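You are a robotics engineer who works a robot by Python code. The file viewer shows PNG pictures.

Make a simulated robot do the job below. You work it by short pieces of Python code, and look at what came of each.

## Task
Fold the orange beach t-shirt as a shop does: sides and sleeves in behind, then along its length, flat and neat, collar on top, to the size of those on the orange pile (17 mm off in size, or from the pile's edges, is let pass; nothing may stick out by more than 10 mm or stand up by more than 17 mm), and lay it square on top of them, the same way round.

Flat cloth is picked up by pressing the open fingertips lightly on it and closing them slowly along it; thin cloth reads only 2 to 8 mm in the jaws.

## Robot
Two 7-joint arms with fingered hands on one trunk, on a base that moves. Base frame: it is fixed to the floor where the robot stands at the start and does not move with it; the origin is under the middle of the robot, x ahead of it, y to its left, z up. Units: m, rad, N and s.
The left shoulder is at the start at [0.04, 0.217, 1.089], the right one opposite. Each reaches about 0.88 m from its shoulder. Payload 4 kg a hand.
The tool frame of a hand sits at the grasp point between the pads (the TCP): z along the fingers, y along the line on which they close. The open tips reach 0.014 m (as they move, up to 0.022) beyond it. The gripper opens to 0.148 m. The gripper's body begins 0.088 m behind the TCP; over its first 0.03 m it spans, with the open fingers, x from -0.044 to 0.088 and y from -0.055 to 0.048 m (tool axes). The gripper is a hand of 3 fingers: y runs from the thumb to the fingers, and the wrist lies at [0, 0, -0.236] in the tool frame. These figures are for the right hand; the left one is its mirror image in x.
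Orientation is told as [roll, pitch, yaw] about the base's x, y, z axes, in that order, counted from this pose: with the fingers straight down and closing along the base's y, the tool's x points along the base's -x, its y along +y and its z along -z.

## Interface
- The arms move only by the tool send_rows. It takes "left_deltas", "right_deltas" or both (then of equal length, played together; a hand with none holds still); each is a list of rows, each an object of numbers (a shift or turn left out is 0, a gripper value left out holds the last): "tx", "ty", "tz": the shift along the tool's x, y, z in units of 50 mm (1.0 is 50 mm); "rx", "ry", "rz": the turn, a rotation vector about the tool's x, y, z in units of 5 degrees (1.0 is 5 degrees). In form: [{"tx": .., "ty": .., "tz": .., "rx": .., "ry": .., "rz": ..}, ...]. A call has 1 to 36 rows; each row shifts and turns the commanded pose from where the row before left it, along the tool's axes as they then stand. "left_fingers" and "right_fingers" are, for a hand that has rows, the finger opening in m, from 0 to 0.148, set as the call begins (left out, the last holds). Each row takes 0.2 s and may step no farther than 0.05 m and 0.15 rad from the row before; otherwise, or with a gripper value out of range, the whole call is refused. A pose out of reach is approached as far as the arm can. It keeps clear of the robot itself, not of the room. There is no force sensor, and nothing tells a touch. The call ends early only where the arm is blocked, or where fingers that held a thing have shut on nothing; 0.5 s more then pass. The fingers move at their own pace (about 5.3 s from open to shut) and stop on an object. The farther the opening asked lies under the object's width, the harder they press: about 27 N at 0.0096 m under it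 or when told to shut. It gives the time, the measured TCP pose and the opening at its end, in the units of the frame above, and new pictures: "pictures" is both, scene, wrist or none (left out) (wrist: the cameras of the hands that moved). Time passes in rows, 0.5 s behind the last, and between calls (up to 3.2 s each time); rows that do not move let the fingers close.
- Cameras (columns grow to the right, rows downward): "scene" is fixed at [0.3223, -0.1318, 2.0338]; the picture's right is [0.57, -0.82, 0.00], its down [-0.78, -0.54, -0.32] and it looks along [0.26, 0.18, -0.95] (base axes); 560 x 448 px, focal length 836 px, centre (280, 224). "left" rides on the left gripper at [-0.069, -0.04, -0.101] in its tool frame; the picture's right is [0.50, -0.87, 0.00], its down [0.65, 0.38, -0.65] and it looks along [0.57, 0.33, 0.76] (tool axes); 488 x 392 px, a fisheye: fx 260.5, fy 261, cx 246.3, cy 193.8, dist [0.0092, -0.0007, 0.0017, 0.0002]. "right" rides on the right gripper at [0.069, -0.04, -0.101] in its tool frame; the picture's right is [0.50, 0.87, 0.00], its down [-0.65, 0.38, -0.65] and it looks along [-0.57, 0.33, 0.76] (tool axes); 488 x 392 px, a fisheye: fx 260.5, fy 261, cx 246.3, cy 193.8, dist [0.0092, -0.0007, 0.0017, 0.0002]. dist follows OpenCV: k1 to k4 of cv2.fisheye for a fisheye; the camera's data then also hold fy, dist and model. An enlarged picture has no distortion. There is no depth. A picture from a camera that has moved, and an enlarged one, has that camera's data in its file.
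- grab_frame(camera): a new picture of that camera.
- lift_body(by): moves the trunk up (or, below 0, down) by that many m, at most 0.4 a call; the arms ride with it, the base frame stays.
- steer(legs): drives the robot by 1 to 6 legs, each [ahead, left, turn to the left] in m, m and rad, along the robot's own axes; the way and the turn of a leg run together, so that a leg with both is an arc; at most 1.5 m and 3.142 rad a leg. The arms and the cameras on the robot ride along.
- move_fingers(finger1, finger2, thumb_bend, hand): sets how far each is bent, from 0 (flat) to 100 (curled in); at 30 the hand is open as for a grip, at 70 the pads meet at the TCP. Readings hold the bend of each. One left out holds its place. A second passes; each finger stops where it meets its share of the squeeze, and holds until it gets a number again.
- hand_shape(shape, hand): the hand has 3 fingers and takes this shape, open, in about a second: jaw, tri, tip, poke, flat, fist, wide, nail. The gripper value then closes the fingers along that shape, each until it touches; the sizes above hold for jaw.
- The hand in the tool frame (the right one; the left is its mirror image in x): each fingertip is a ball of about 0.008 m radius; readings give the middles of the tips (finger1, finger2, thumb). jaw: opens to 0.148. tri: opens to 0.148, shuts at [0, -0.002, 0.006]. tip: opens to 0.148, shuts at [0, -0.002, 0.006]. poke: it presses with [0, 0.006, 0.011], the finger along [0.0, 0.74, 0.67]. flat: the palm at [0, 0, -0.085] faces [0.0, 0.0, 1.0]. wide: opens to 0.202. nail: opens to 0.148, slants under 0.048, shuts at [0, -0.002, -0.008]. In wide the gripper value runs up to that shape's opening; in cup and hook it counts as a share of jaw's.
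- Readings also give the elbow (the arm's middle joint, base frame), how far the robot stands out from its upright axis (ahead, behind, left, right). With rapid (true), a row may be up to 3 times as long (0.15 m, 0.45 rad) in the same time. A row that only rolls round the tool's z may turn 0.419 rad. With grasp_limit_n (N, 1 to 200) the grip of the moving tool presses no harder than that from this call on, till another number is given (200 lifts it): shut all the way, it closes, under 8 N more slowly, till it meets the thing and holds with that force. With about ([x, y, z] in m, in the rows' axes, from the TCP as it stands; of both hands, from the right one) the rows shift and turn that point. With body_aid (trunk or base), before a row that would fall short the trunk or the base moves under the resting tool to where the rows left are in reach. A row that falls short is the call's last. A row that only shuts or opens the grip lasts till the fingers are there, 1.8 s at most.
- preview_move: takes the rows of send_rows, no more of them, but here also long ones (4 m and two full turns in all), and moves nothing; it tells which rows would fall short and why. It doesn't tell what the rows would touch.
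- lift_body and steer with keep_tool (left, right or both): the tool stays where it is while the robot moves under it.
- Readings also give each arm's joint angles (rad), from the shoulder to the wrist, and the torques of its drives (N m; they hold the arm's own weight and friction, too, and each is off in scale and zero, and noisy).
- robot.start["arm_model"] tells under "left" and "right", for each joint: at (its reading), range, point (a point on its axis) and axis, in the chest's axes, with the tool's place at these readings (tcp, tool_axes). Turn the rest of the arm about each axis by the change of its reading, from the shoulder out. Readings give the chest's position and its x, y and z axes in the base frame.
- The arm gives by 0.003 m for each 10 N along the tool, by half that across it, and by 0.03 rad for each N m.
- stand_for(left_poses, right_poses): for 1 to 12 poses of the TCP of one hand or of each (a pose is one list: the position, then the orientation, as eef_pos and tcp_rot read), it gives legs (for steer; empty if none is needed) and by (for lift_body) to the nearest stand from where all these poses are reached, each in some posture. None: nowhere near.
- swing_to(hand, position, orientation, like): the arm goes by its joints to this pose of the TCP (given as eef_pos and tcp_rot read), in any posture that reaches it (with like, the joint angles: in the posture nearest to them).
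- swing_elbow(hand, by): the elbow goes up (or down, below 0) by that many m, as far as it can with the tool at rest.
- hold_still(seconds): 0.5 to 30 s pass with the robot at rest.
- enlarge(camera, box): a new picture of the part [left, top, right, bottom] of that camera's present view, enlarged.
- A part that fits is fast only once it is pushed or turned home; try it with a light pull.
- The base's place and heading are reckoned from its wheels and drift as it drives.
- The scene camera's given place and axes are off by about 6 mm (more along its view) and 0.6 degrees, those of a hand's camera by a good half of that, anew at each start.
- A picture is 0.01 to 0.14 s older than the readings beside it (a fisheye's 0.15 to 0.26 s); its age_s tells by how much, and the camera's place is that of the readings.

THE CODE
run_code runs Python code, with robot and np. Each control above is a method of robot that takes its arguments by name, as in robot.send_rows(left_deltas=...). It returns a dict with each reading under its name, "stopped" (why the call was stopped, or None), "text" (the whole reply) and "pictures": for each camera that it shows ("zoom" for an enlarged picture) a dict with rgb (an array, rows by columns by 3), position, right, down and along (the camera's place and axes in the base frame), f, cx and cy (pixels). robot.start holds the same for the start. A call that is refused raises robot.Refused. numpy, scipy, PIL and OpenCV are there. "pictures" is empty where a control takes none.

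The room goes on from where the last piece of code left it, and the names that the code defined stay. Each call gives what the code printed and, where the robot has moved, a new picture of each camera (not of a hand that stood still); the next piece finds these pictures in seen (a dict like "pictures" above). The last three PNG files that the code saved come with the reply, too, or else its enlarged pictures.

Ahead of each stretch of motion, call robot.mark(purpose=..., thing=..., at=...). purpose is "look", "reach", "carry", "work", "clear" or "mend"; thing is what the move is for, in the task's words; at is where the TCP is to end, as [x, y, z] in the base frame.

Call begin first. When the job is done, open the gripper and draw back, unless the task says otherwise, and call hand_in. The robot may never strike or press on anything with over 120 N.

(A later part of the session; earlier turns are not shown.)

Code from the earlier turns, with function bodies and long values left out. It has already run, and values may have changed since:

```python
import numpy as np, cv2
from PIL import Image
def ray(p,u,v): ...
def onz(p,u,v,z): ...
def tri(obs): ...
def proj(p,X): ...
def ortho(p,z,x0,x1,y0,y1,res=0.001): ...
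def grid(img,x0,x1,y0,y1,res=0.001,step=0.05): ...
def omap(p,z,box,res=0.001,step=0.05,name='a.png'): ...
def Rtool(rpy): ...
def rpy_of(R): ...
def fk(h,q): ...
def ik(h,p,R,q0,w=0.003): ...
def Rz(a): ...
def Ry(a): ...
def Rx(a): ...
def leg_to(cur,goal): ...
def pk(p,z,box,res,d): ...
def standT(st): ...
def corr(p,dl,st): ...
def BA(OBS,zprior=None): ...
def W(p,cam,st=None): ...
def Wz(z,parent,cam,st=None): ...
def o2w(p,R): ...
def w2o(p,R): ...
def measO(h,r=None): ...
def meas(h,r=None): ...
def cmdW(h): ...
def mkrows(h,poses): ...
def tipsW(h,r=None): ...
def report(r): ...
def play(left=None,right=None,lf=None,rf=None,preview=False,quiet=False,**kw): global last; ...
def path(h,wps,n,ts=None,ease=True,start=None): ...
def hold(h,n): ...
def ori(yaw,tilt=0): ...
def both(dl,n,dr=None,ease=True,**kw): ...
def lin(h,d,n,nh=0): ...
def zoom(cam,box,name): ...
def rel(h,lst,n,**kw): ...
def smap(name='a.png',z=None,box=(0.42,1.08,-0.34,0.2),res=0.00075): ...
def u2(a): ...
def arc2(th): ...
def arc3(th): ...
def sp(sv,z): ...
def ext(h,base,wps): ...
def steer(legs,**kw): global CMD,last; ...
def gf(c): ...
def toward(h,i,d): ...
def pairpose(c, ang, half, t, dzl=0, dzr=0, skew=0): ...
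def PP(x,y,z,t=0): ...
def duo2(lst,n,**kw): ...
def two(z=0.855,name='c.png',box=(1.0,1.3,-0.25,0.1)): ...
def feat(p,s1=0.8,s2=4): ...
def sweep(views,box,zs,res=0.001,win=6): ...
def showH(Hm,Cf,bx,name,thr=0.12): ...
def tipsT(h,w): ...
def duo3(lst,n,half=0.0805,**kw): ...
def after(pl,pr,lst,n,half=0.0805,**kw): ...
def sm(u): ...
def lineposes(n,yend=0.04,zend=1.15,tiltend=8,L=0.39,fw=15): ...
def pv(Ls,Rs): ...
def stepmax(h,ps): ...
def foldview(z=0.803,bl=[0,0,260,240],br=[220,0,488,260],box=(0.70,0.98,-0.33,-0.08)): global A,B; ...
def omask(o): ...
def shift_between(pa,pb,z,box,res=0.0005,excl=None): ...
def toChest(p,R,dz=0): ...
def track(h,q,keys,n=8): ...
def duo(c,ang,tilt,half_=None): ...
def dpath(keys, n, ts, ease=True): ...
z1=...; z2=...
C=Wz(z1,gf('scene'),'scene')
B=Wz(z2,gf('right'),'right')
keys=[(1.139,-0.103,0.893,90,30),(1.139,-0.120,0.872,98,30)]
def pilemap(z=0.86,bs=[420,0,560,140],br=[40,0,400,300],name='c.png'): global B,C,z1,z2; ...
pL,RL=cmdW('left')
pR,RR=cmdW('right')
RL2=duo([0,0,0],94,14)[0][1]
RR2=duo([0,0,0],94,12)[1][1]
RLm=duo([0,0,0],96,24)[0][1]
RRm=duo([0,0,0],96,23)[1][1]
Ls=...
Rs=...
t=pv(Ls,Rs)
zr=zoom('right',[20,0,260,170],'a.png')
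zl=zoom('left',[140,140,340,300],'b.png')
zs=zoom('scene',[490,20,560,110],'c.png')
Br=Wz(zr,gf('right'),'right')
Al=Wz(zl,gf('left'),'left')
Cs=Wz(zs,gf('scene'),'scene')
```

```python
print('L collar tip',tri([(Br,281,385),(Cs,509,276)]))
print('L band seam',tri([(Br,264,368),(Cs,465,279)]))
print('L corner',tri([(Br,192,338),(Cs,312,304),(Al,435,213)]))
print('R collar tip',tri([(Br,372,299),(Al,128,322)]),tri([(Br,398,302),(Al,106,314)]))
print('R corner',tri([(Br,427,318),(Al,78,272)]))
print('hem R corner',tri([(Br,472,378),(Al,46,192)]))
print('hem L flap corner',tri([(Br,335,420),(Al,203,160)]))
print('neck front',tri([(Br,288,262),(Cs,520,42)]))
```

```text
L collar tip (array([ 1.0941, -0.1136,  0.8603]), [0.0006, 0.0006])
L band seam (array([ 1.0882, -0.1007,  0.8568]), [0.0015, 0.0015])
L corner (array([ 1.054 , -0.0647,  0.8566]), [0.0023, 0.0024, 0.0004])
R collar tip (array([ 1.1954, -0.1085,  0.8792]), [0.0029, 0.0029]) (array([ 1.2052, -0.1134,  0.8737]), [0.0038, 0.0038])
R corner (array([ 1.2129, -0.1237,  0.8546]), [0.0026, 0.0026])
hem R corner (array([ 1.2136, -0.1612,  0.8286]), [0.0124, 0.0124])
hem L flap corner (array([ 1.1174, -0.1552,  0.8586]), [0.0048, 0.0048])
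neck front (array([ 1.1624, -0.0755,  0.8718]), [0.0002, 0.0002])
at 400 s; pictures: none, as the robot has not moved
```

```python
RsL=Rz(-25)@Ry(-15)@Rx(-2.5)@ori(210);RsR=Ry(15)@Rx(-2.5)@ori(150)
wL,wR=0.033,0.037
TL=tipsT('left',wL)@RsL.T;TR=tipsT('right',wR)@RsR.T
sL=np.array([1.090,-0.067,0.8565])-TL[2];sR=np.array([1.210,-0.093,0.8565])-TR[2]
print(sL,sL+TL);print(sR,sR+TR)
robot.mark(purpose="mend",thing="folded orange t-shirt, pinch the shoulders to draw the top half forward",at=list(w2o(sR,np.eye(3))[0]))
off=np.array([-0.0015,0,0])
Ls=path('left',[(sL+off+[-0.004,-0.03,0.052],Rz(14)@RsL),(sL+off+[0,0,0.03],RsL)],15,ts=[0.75,1]);Rs=path('right',[(sR+off+[0.004,-0.03,0.055],Rz(10)@RsR),(sR+off+[0,0,0.034],RsR)],15,ts=[0.75,1])
print(stepmax('left',Ls),stepmax('right',Rs))
t=pv(Ls+[(sL,RsL),(sL+[0,-0.09,0.02],Rz(20)@RsL),(sL+[0,-0.13,0.02],Rz(20)@RsL)],Rs+[(sR,RsR),(sR+[0.005,-0.06,0.02],RsR),(sR+[0.005,-0.10,0.02],RsR)]);print(t)
if t.startswith('every') and stepmax('left',Ls)[1]<0.149:
    r=play(Ls,Rs,lf=wL,rf=wR)
    zl=zoom('left',[130,60,370,280],'a.png');zr=zoom('right',[130,60,370,280],'b.png')
    two(0.858,'c.png',(1.02,1.28,-0.21,0.03))
```

```text
[ 1.0903 -0.0902  0.8664] [[ 1.0716 -0.1052  0.8583]
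 [ 1.113  -0.1011  0.8669]
 [ 1.09   -0.067   0.8565]]
[ 1.199  -0.1157  0.8667] [[ 1.2105 -0.1389  0.8584]
 [ 1.1719 -0.1159  0.8678]
 [ 1.21   -0.093   0.8565]]
(np.float64(0.010124230998870411), np.float64(0.1456090000007134)) (np.float64(0.00968113099616432), np.float64(0.11434125930513457))
every row is in reach
t 403.8 stopped None chest z 1.0882
left [ 1.0906 -0.0911  0.8975] err [ 1.8 -0.8  1.1] rpy [  10.1   11.7 -174.4] rerr [-0.3 -0.  -0.2] w 0.0313 bend [62.0, 61.0, 62.0]
   tips [[1.0731, -0.1054, 0.89], [1.1131, -0.1014, 0.8983], [1.0901, -0.0694, 0.8885]] tq [18.21, 1.36, 6.14, 0.62, -0.03, -0.3, 0.16]
right [ 1.1995 -0.1154  0.902 ] err [2.  0.3 1.3] rpy [  9.7 -11.9 149.5] rerr [0.2 0.1 0.1] w 0.0378 bend [60.0, 60.0, 59.0]
   tips [[1.2109, -0.1383, 0.8932], [1.1722, -0.1154, 0.9038], [1.2103, -0.0927, 0.8927]] tq [20.95, 0.03, 4.75, -0.71, 0.5, -0.01, 0.19]
at 404 s; pictures: scene, right, left, a.png, b.png, c.png
```

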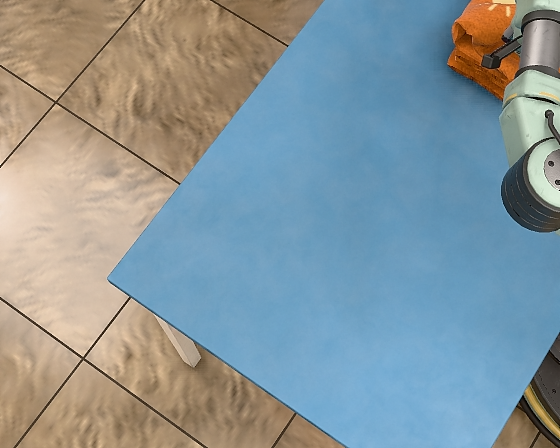

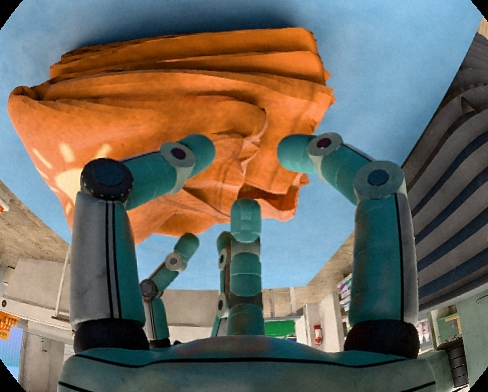

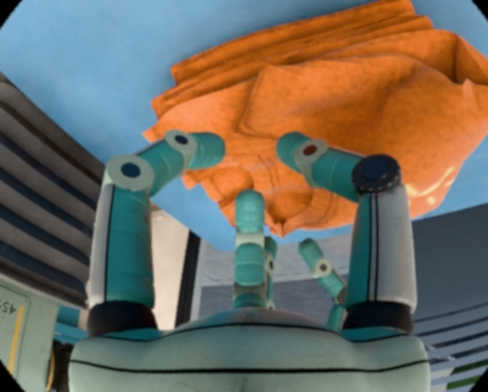

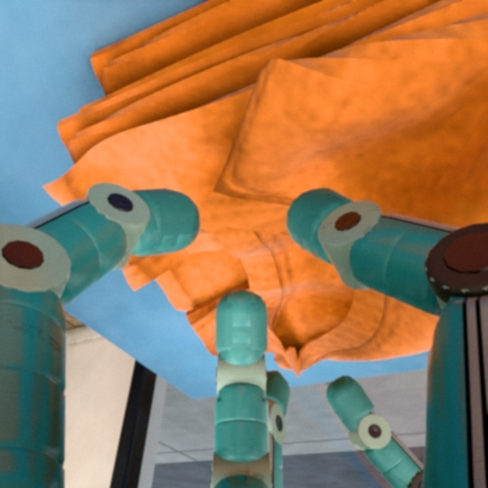

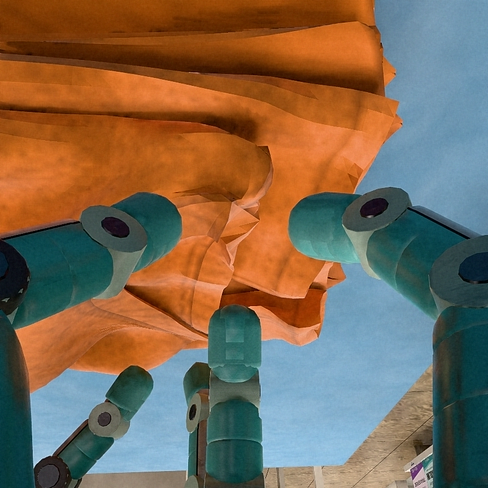

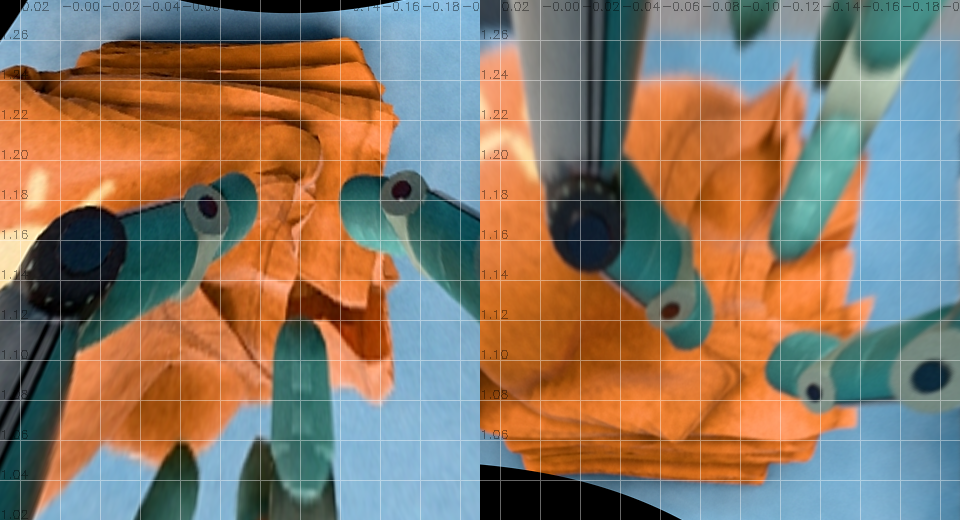

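```python
sL=sL+off+[-0.001,0.001,0];sR=sR+off+[0.001,-0.004,-0.001]
Ls=path('left',[(sL,RsL)],6);Rs=path('right',[(sR,RsR)],6)
r=play(Ls,Rs)
zl=zoom('left',[150,60,350,250],'a.png');zr=zoom('right',[150,60,350,250],'b.png')
```

```text
t 405.6 stopped None chest z 1.0882
left [ 1.0901 -0.0895  0.8678] err [ 2.3 -0.3  1.4] rpy [  10.    11.7 -174.4] rerr [-0.3  0.  -0.2] w 0.0319 bend [62.0, 61.0, 61.0]
   tips [[1.0726, -0.1039, 0.8603], [1.1126, -0.0999, 0.8686], [1.0896, -0.0678, 0.8588]] tq [17.77, 1.16, 6.38, 0.33, -0.02, -0.27, 0.18]
right [ 1.2004 -0.1185  0.8684] err [1.9 1.1 2.7] rpy [  9.5 -12.  149.6] rerr [0.3 0.1 0.2] w 0.0359 bend [60.0, 60.0, 61.0]
   tips [[1.2118, -0.1414, 0.8595], [1.1731, -0.1186, 0.8702], [1.2108, -0.0961, 0.8583]] tq [17.89, 1.07, 3.96, 0.59, 0.52, 0.07, 0.25]
at 406 s; pictures: scene, right, left, a.png, b.png
```

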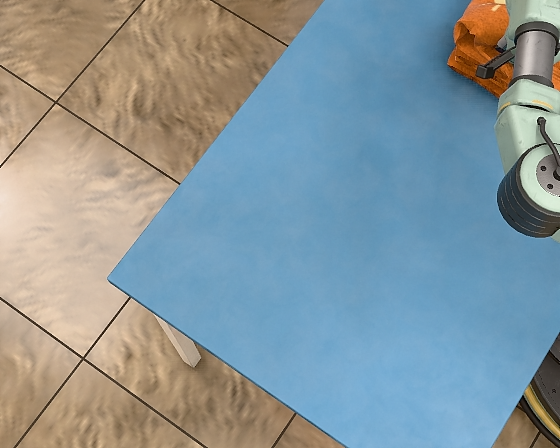

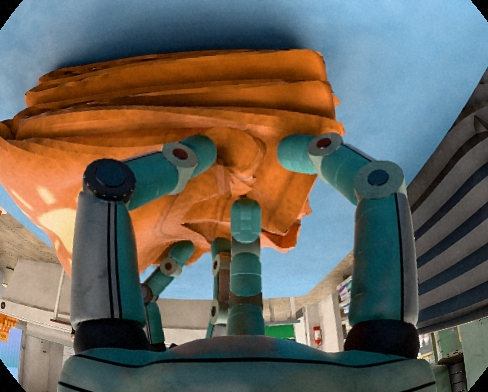

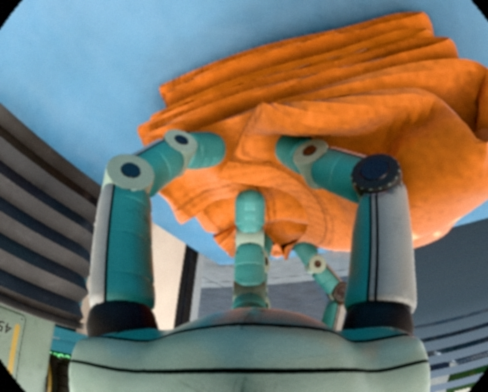

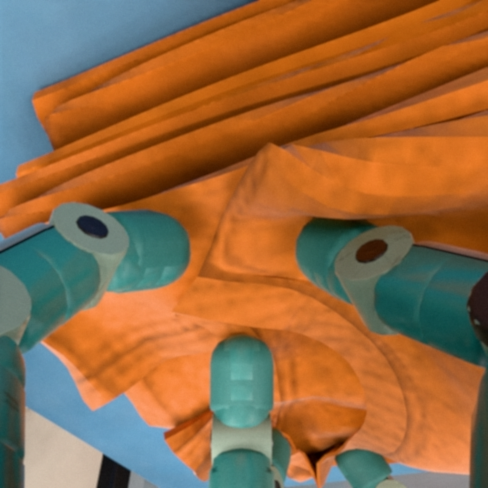

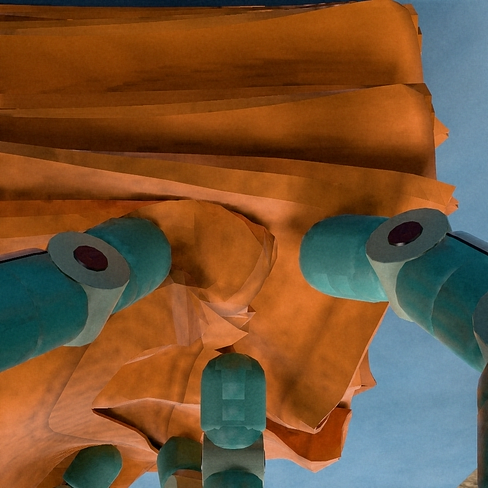

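```python
dL=toward('left',2,0.013);dR=toward('right',2,0.015);print(dL,dR)
dL[2]=-0.0015;dR[2]=-0.001
r=play(lin('left',dL,6,4),lin('right',dR,6,4),lf=0.0,rf=0.0,grasp_limit_n=12)
r=both(np.array([0,-0.006,0.02]),4)
zl=zoom('left',[120,40,380,280],'a.png');zr=zoom('right',[120,40,380,280],'b.png')
```

```text
[-0.0009  0.0128 -0.0022] [ 0.007   0.0131 -0.0025]
t 407.9 stopped None chest z 1.0882
left [ 1.0888 -0.0775  0.8662] err [ 1.9 -1.   1.3] rpy [  10.    11.7 -174.4] rerr [-0.3  0.  -0.2] w 0.0 bend [70.0, 70.0, 70.0]
   tips [[1.0848, -0.0827, 0.8591], [1.0974, -0.0814, 0.8596], [1.0893, -0.0741, 0.8607]] tq [17.8, 2.06, 6.06, 0.65, -0.17, -0.26, 0.1]
right [ 1.2073 -0.1069  0.8676] err [ 1.8 -0.3  2.9] rpy [  9.8 -12.  149.6] rerr [0.1 0.2 0.3] w 0.0 bend [68.0, 68.0, 70.0]
   tips [[1.2108, -0.1178, 0.8588], [1.1956, -0.1083, 0.8625], [1.21, -0.1, 0.8598]] tq [18.55, 1.1, 3.87, -0.32, 0.13, -0.22, 0.19]
t 409.2 stopped None chest z 1.0882
left [ 1.0893 -0.083   0.886 ] err [ 2.5 -0.6  1.1] rpy [  10.    11.7 -174.3] rerr [-0.3  0.  -0. ] w 0.0 bend [70.0, 69.0, 70.0]
   tips [[1.0859, -0.0892, 0.878], [1.0975, -0.0877, 0.8805], [1.0901, -0.0789, 0.8797]] tq [19.59, 1.76, 6.37, 0.48, 0.26, -0.1, 0.19]
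right [ 1.2073 -0.1117  0.8857] err [1.9 0.9 1. ] rpy [  9.7 -11.9 149.5] rerr [0.2 0.1 0.1] w 0.0 bend [68.0, 68.0, 70.0]
   tips [[1.2104, -0.1207, 0.8785], [1.1962, -0.1122, 0.881], [1.2101, -0.1048, 0.8779]] tq [20.73, 0.25, 5.17, -0.46, 0.49, 0.03, 0.17]
at 409 s; pictures: scene, right, left, a.png, b.png
```

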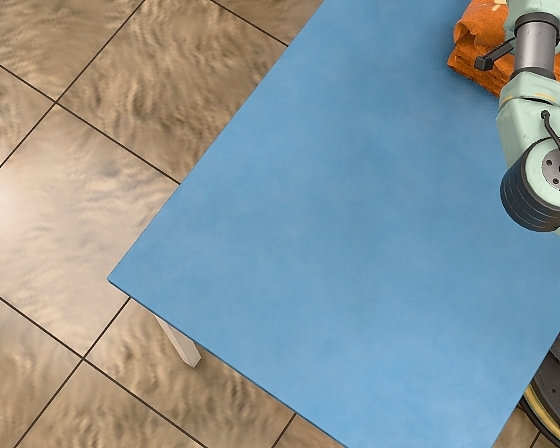

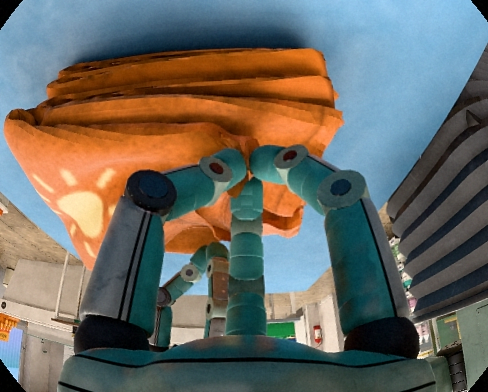

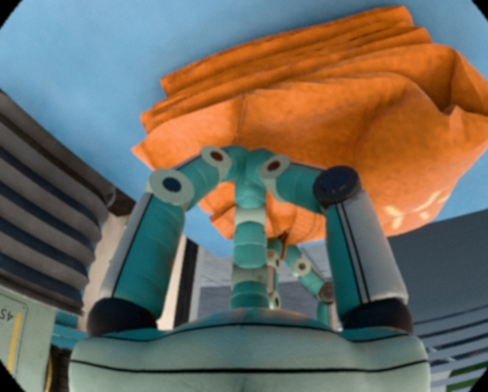

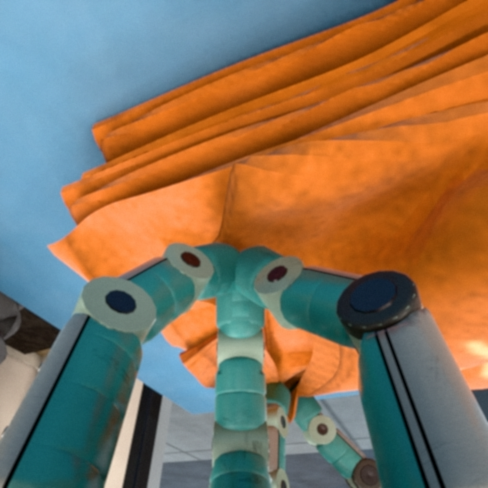

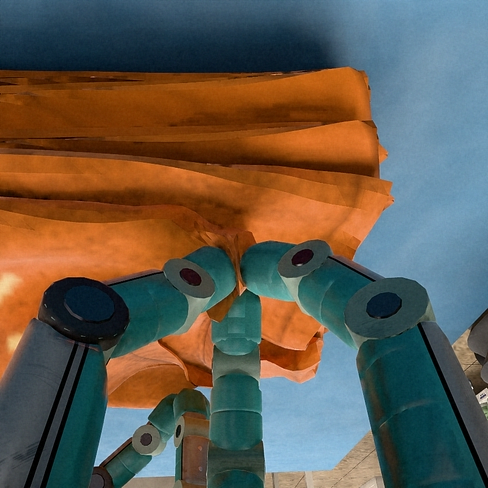

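```python
RsL=Rz(-16)@Ry(-15)@Rx(4)@ori(210);wL=0.038
TL=tipsT('left',wL)@RsL.T
sL=np.array([1.0905,-0.069,0.856])-TL[2];print(sL,sL+TL)
robot.mark(purpose="mend",thing="folded orange t-shirt, pinch the left shoulder again",at=list(w2o(sL,np.eye(3))[0]))
Ls=path('left',[(sL+[0,0,0.02],RsL)],6)+path('left',[(sL,RsL)],5,start=(sL+[0,0,0.02],RsL))
r=play(Ls,None,lf=wL)
zl=zoom('left',[150,60,350,250],'a.png');zr=zoom('right',[130,180,330,330],'b.png')
```

```text
[ 1.0954 -0.0951  0.8637] [[ 1.0785 -0.1141  0.8528]
 [ 1.1221 -0.1023  0.8649]
 [ 1.0905 -0.069   0.856 ]]
t 412.2 stopped None chest z 1.0882
left [ 1.0973 -0.0957  0.866 ] err [ 1.9 -0.6  2.3] rpy [   4.3   14.9 -165.2] rerr [-0.1  0.  -0.3] w 0.0392 bend [60.0, 60.0, 60.0]
   tips [[1.0806, -0.1151, 0.8552], [1.1243, -0.1023, 0.8681], [1.0925, -0.0692, 0.8587]] tq [16.79, 1.56, 5.9, 0.79, -0.15, -0.56, 0.14]
right [ 1.2071 -0.1117  0.8859] err [1.7 0.9 1.2] rpy [  9.7 -11.9 149.6] rerr [0.2 0.1 0.2] w 0.0 bend [68.0, 68.0, 70.0]
   tips [[1.2102, -0.1207, 0.8787], [1.196, -0.1122, 0.8812], [1.2099, -0.1048, 0.8781]] tq [20.02, 0.79, 5.0, -0.24, 0.47, -0.07, 0.17]
at 412 s; pictures: scene, left, a.png, b.png
```

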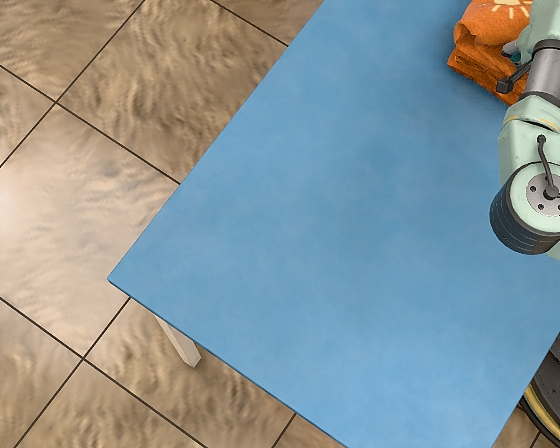

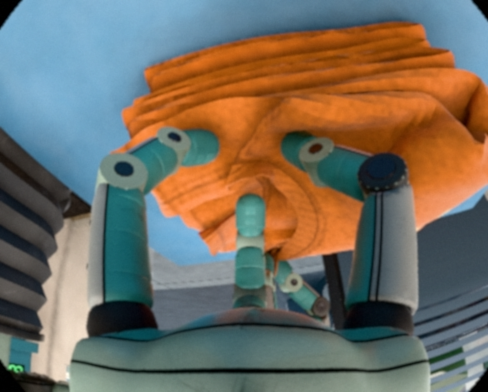

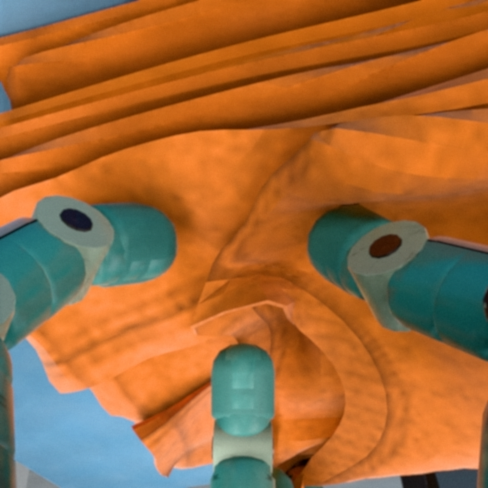

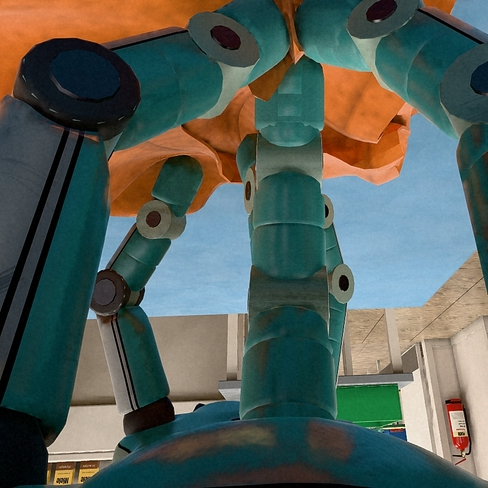

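```python
dL=toward('left',2,0.0155);print(dL);dL[2]=-0.0028
r=play(lin('left',dL,7,3),None,lf=0.0,grasp_limit_n=12)
r=play(lin('left',[0,-0.006,0.022],4),None)
zl=zoom('left',[120,40,380,280],'a.png');zr=zoom('right',[130,180,330,330],'b.png');zs=zoom('scene',[440,0,560,120],'c.png')
```

```text
[-0.0037  0.015  -0.0011]
t 414.9 stopped None chest z 1.0882
left [ 1.0936 -0.0817  0.8632] err [ 1.9 -1.6  2.3] rpy [   4.5   14.9 -165.2] rerr [-0.3 -0.  -0.4] w 0.0027 bend [68.0, 70.0, 69.0]
   tips [[1.0877, -0.092, 0.8556], [1.1025, -0.0841, 0.8588], [1.0925, -0.0727, 0.8585]] tq [16.83, 2.81, 6.24, 0.78, -0.49, -0.34, 0.1]
right [ 1.2075 -0.112   0.8854] err [2.  0.6 0.7] rpy [  9.7 -11.9 149.6] rerr [0.2 0.1 0.2] w 0.0 bend [68.0, 68.0, 70.0]
   tips [[1.2105, -0.121, 0.8782], [1.1963, -0.1125, 0.8807], [1.2102, -0.105, 0.8776]] tq [20.35, 0.84, 5.12, 0.24, 0.45, 0.03, 0.23]
t 416.2 stopped None chest z 1.0882
left [ 1.0927 -0.087   0.8835] err [ 1.  -0.9  0.6] rpy [   4.4   14.9 -165.2] rerr [-0.2 -0.  -0.3] w 0.0027 bend [68.0, 70.0, 69.0]
   tips [[1.0868, -0.0973, 0.8758], [1.1016, -0.0894, 0.879], [1.0916, -0.078, 0.8789]] tq [18.28, 1.95, 6.74, 0.12, -0.07, -0.24, 0.14]
right [ 1.2076 -0.112   0.8856] err [2.1 0.6 0.9] rpy [  9.7 -11.9 149.6] rerr [0.2 0.1 0.2] w 0.0 bend [68.0, 68.0, 70.0]
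   tips [[1.2106, -0.121, 0.8784], [1.1964, -0.1125, 0.8809], [1.2103, -0.105, 0.8778]] tq [19.92, 0.93, 4.86, -0.26, 0.44, -0.01, 0.22]
at 417 s; pictures: scene, left, a.png, b.png, c.png
```

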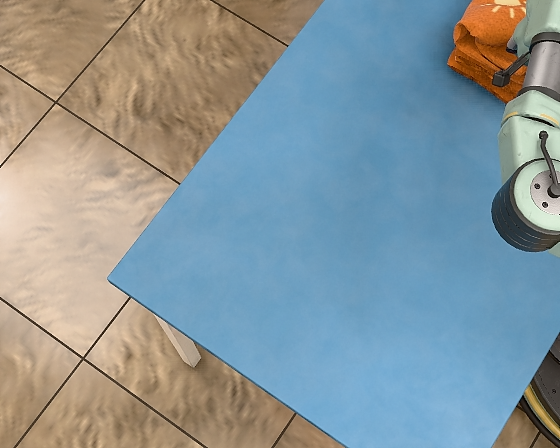

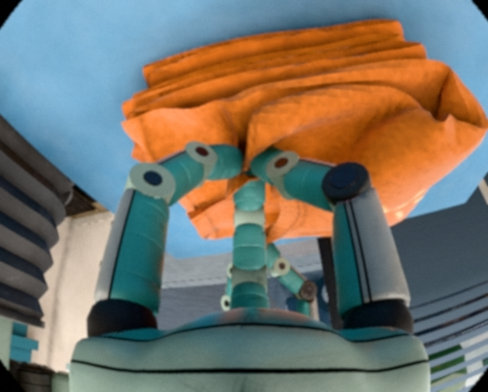

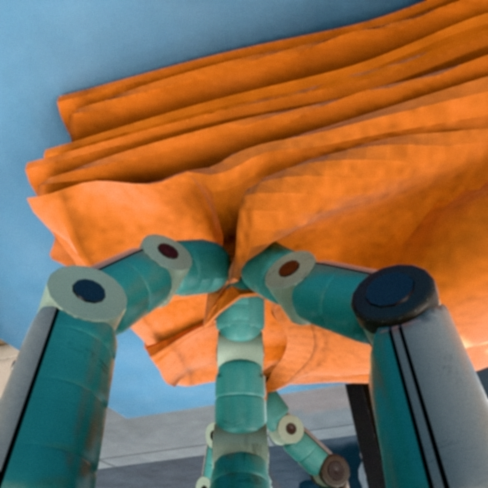

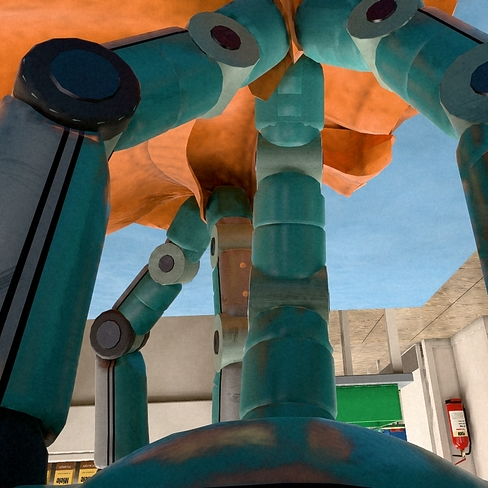

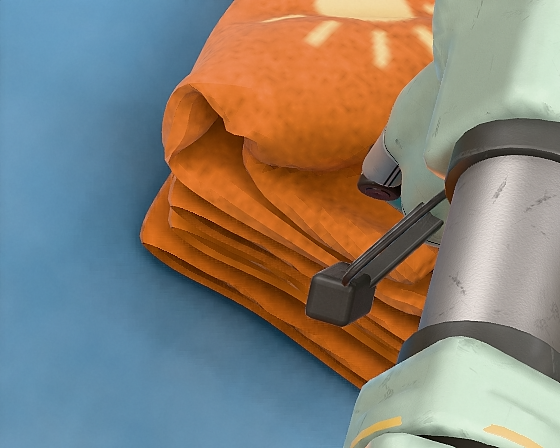

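```python
A0=Wz(zl,gf('left'),'left')
r=play(lin('left',[0,-0.018,0.012],4),lin('right',[0,-0.008,0.004],4))
zl=zoom('left',[100,40,380,280],'a.png');zr=zoom('right',[130,180,330,330],'b.png');zs=zoom('scene',[440,0,560,120],'c.png')
```

```text
t 418.1 stopped None chest z 1.0882
left [ 1.0934 -0.105   0.8958] err [ 1.7 -0.9  0.9] rpy [   4.3   14.9 -165.2] rerr [-0.1  0.  -0.3] w 0.0027 bend [68.0, 70.0, 69.0]
   tips [[1.0875, -0.1152, 0.8881], [1.1023, -0.1074, 0.8913], [1.0923, -0.096, 0.8912]] tq [18.52, 1.93, 7.21, 1.04, -0.1, -0.2, 0.28]
right [ 1.2077 -0.1199  0.8898] err [2.2 0.7 1.1] rpy [  9.7 -11.9 149.5] rerr [0.2 0.1 0.1] w 0.0 bend [68.0, 68.0, 70.0]
   tips [[1.2107, -0.1289, 0.8826], [1.1965, -0.1204, 0.8851], [1.2104, -0.113, 0.882]] tq [20.24, 1.18, 5.0, 0.13, 0.44, 0.04, 0.23]
at 419 s; pictures: scene, right, left, a.png, b.png, c.png
```

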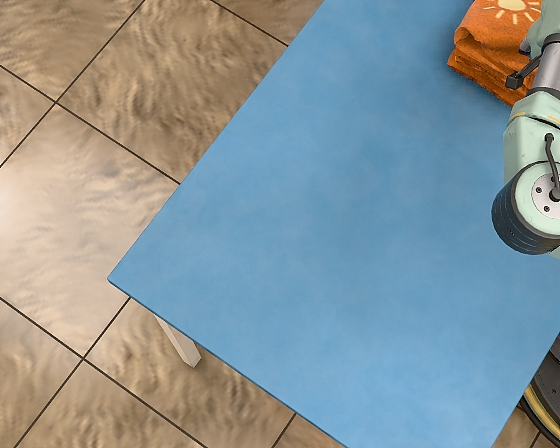

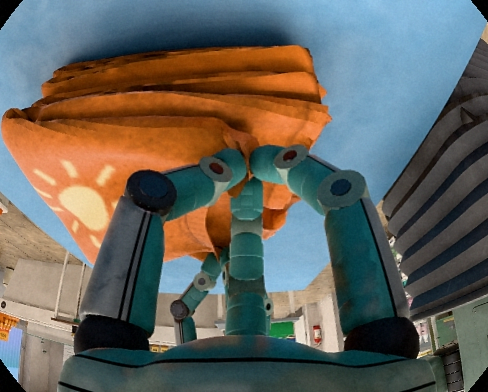

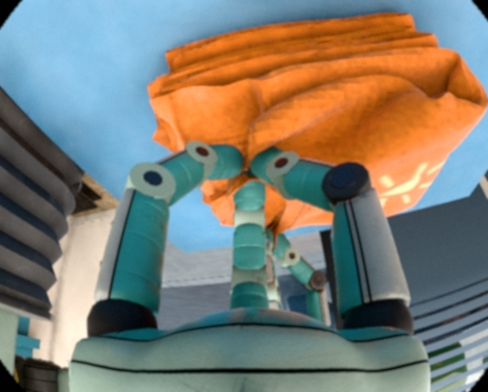

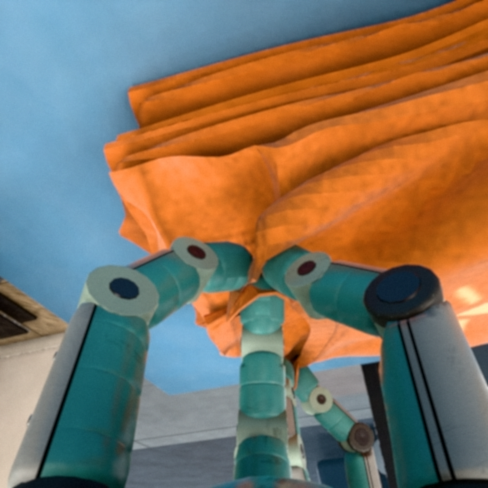

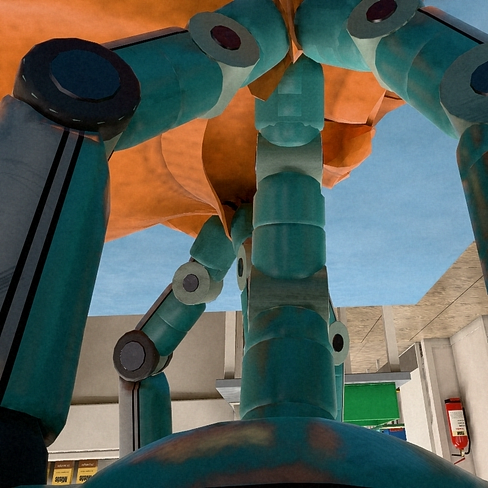

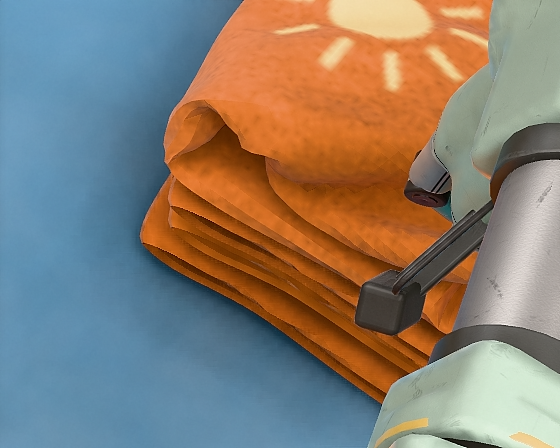

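```python
A1=Wz(zl,gf('left'),'left')
print('kink',tri([(A0,190,174),(A1,263,148)]),'hem corner',tri([(A0,28,198),(A1,110,173)]))
zl2=zoom('left',[190,80,310,200],'a.png');zr2=zoom('right',[180,190,290,290],'b.png');zs=zoom('scene',[500,50,560,110],'c.png')
```

```text
kink (array([ 1.0699, -0.0942,  0.8512]), [0.0, 0.0]) hem corner (array([ 1.0718, -0.1613,  0.8345]), [0.0004, 0.0004])
at 422 s; pictures: a.png, b.png, c.png
```

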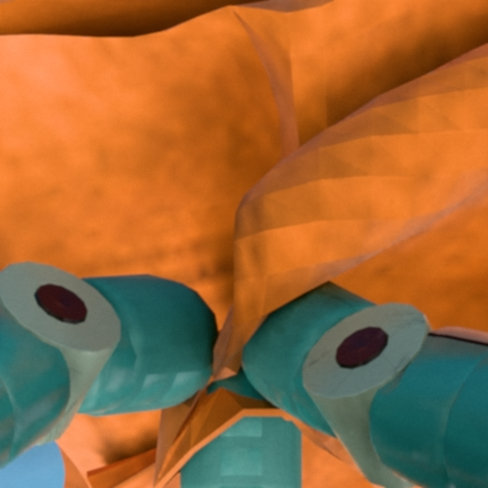

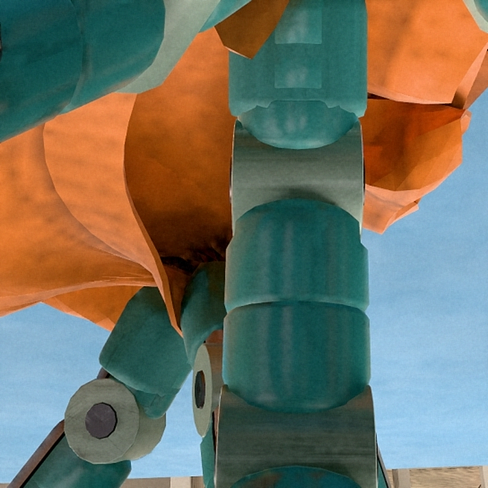

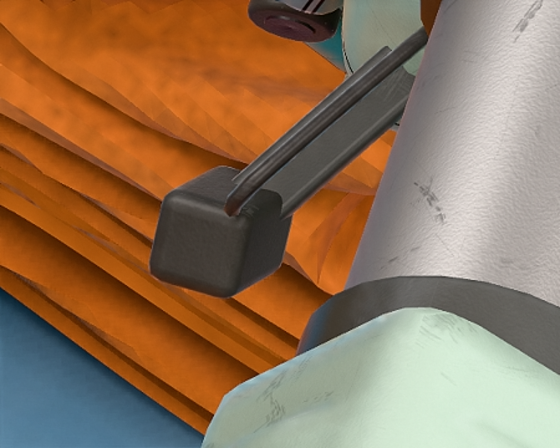

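```python
robot.mark(purpose="work",thing="folded orange t-shirt, draw the top half flat",at=list(w2o([1.218,-0.15,0.88],np.eye(3))[0]))
RsL2=Rz(12)@RsL
Ls=path('left',[([1.096,-0.146,0.884],RsL2)],8);Rs=path('right',[([1.218,-0.148,0.882],RsR)],8)
t=pv(Ls,Rs);print(t)
if t.startswith('every'):
    r=play(Ls,Rs)
    zl=zoom('left',[100,0,488,280],'a.png');zr=zoom('right',[0,20,380,300],'b.png');zs=zoom('scene',[430,0,560,130],'c.png')
```

```text
every row is in reach
t 424.7 stopped None chest z 1.0882
left [ 1.0979 -0.1471  0.8848] err [ 1.9 -1.1  0.8] rpy [   4.4   14.9 -153.2] rerr [-0.2 -0.  -0.4] w 0.0027 bend [68.0, 70.0, 69.0]
   tips [[1.0937, -0.158, 0.8767], [1.1071, -0.1476, 0.8803], [1.0953, -0.1393, 0.8796]] tq [16.99, 1.7, 6.91, 0.48, -0.13, -0.15, 0.18]
right [ 1.2202 -0.1475  0.8832] err [2.2 0.5 1.2] rpy [  9.7 -11.9 149.5] rerr [0.2 0.1 0.1] w 0.0 bend [68.0, 68.0, 70.0]
   tips [[1.2232, -0.1565, 0.876], [1.209, -0.148, 0.8785], [1.2229, -0.1406, 0.8754]] tq [17.87, 1.0, 4.58, -0.36, 0.34, 0.05, 0.23]
at 425 s; pictures: scene, right, left, a.png, b.png, c.png
```

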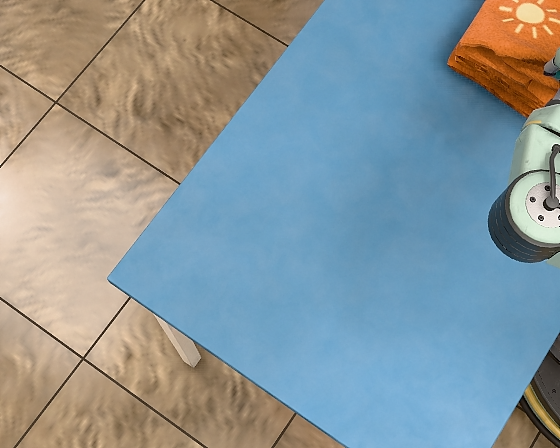

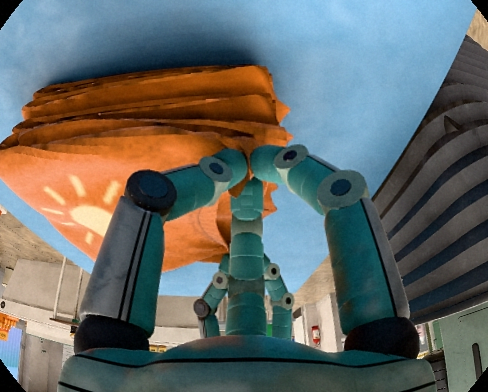

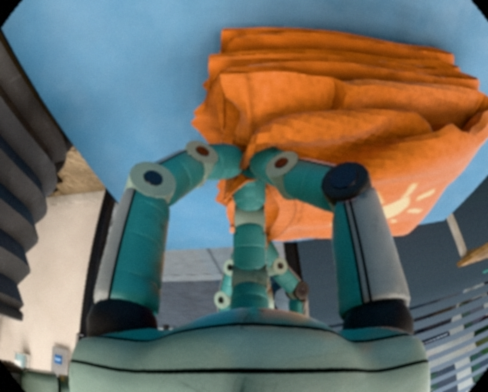

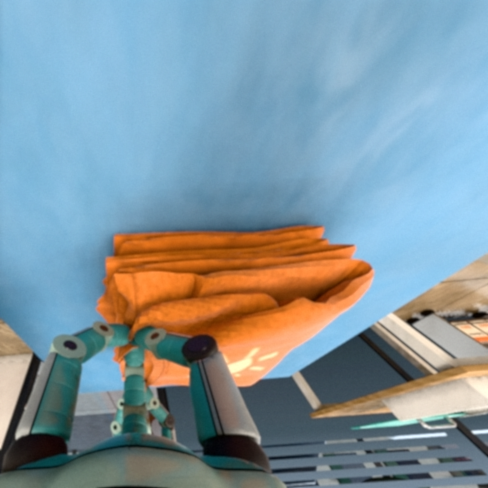

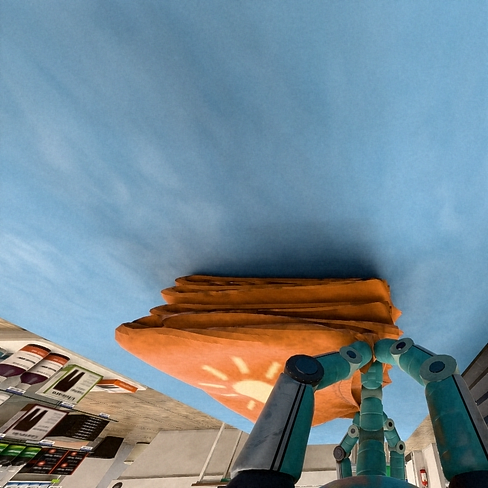

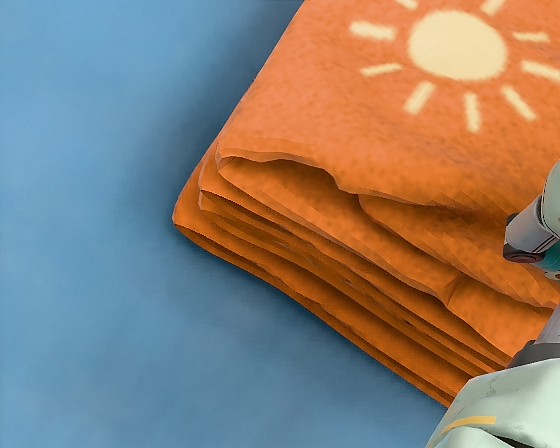

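```python
Cs=Wz(zs,gf('scene'),'scene');Al=Wz(zl,gf('left'),'left');Br=Wz(zr,gf('right'),'right')
print('sun',tri([(Cs,457,46),(Br,256,391)]))
print('fold L corner',tri([(Cs,217,152),(Al,372,266)]))
print('arch',tri([(Cs,300,160),(Al,305,298)]))
bx=(1.0,1.3,-0.25,0.12);ims=[]
for p in (Al,Br,Cs):
    omap(p,0.856,bx,0.0006,0.02,'c.png');im=np.array(Image.open('c.png'))
    cv2.rectangle(im,(int((0.12-0.038)/0.0006),int((1.3-1.24)/0.0006)),(int((0.12+0.182)/0.0006),int((1.3-1.06)/0.0006)),(0,255,0),1);ims.append(im)
Image.fromarray(np.hstack(ims)).save('c.png')
zl2=zoom('left',[250,20,488,200],'a.png');zr2=zoom('right',[0,60,240,240],'b.png')
```

```text
sun (array([ 1.1656, -0.0345,  0.8726]), [0.0008, 0.0008])
fold L corner (array([1.071 , 0.0319, 0.8499]), [0.0014, 0.0014])
arch (array([ 1.0895, -0.0028,  0.8537]), [0.0037, 0.0037])
at 425 s; pictures: c.png, a.png, b.png
```

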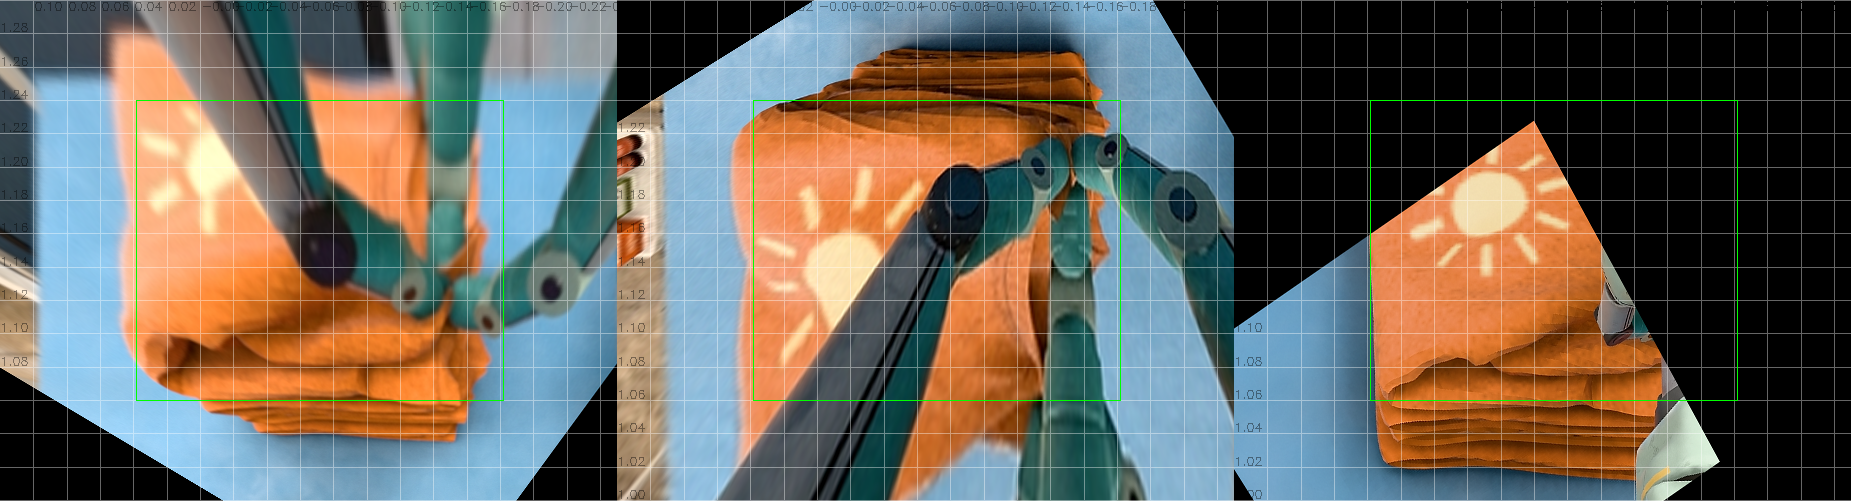

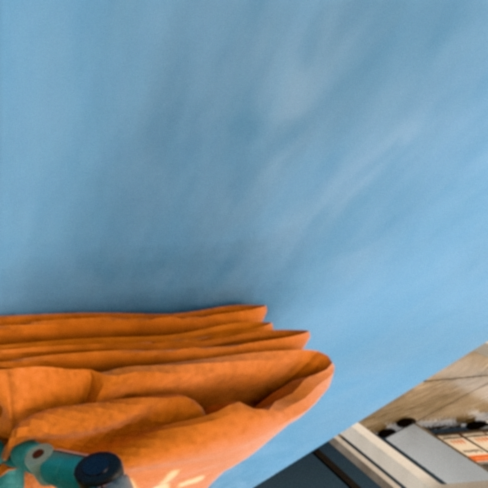

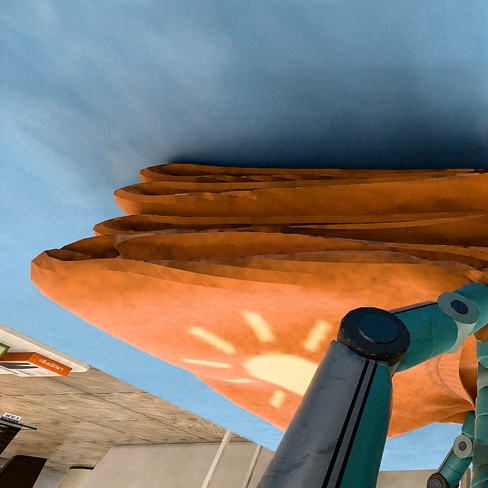

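```python
eL=np.array([1.093,-0.155,0.873]);eR=np.array([1.216,-0.153,0.873])
Ls=path('left',[(eL,RsL2)],4);Rs=path('right',[(eR,RsR)],4)
r=play(Ls,Rs,quiet=True)
robot.mark(purpose="clear",thing="folded orange t-shirt, let go",at=list(w2o(eR+[0.01,-0.06,0.06],np.eye(3))[0]))
Ls=path('left',[(eL+[0.0,-0.012,0.002],RsL2)],5,ease=False);Rs=path('right',[(eR+[-0.002,-0.012,0.002],RsR)],5,ease=False)
Ls+=path('left',[(eL+[0.0,-0.040,0.003],RsL2),(eL+[-0.004,-0.056,0.008],RsL2),(eL+[-0.012,-0.06,0.055],RsL2)],11,ts=[0.45,0.65,1],start=Ls[-1],ease=False)
Rs+=path('right',[(eR+[-0.002,-0.040,0.003],RsR),(eR+[0.0,-0.056,0.008],RsR),(eR+[0.008,-0.06,0.055],RsR)],11,ts=[0.45,0.65,1],start=Rs[-1],ease=False)
t=pv(Ls,Rs);print(t)
def views(z=0.858,bl=[150,0,488,280],br=[0,0,340,280],bs=[430,0,560,130]):
    global Al,Br,Cs,zl,zr,zs
    zl=robot.enlarge(camera='left',box=bl)['pictures']['zoom'];zr=robot.enlarge(camera='right',box=br)['pictures']['zoom'];zs=zoom('scene',bs,'a.png')
    Cs=Wz(zs,gf('scene'),'scene');Al=Wz(zl,gf('left'),'left');Br=Wz(zr,gf('right'),'right')
    Image.fromarray(np.hstack([zl['rgb'],zr['rgb']])).save('b.png')
    bx=(1.0,1.3,-0.25,0.12);ims=[]
    for p in (Al,Br,Cs):
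        omap(p,z,bx,0.0006,0.02,'c.png');im=np.array(Image.open('c.png'))
        cv2.rectangle(im,(int((0.12-0.038)/0.0006),int((1.3-1.24)/0.0006)),(int((0.12+0.182)/0.0006),int((1.3-1.06)/0.0006)),(0,255,0),1);ims.append(im)
    Image.fromarray(np.hstack(ims)).save('c.png')
if t.startswith('every'):
    r=play(Ls,Rs,lf=0.03,rf=0.03);views()
```

```text
every row is in reach
t 429.8 stopped None chest z 1.0867
left [ 1.0819 -0.216   0.9292] err [ 0.9 -1.   1.2] rpy [   4.4   14.9 -153.2] rerr [-0.2 -0.  -0.4] w 0.0305 bend [62.0, 62.0, 62.0]
   tips [[1.0707, -0.2356, 0.9192], [1.1059, -0.2181, 0.9294], [1.0738, -0.1951, 0.9216]] tq [15.27, 2.05, 7.05, 0.01, -0.2, -0.41, 0.29]
right [ 1.2263 -0.2127  0.929 ] err [2.3 0.3 1. ] rpy [  9.7 -11.9 149.6] rerr [0.2 0.1 0.2] w 0.0289 bend [62.0, 62.0, 62.0]
   tips [[1.237, -0.2327, 0.9212], [1.2028, -0.2119, 0.929], [1.235, -0.1927, 0.9195]] tq [16.29, 0.69, 4.22, -1.07, 0.43, -0.13, 0.19]
at 430 s; pictures: scene, right, left, a.png, b.png, c.png
```

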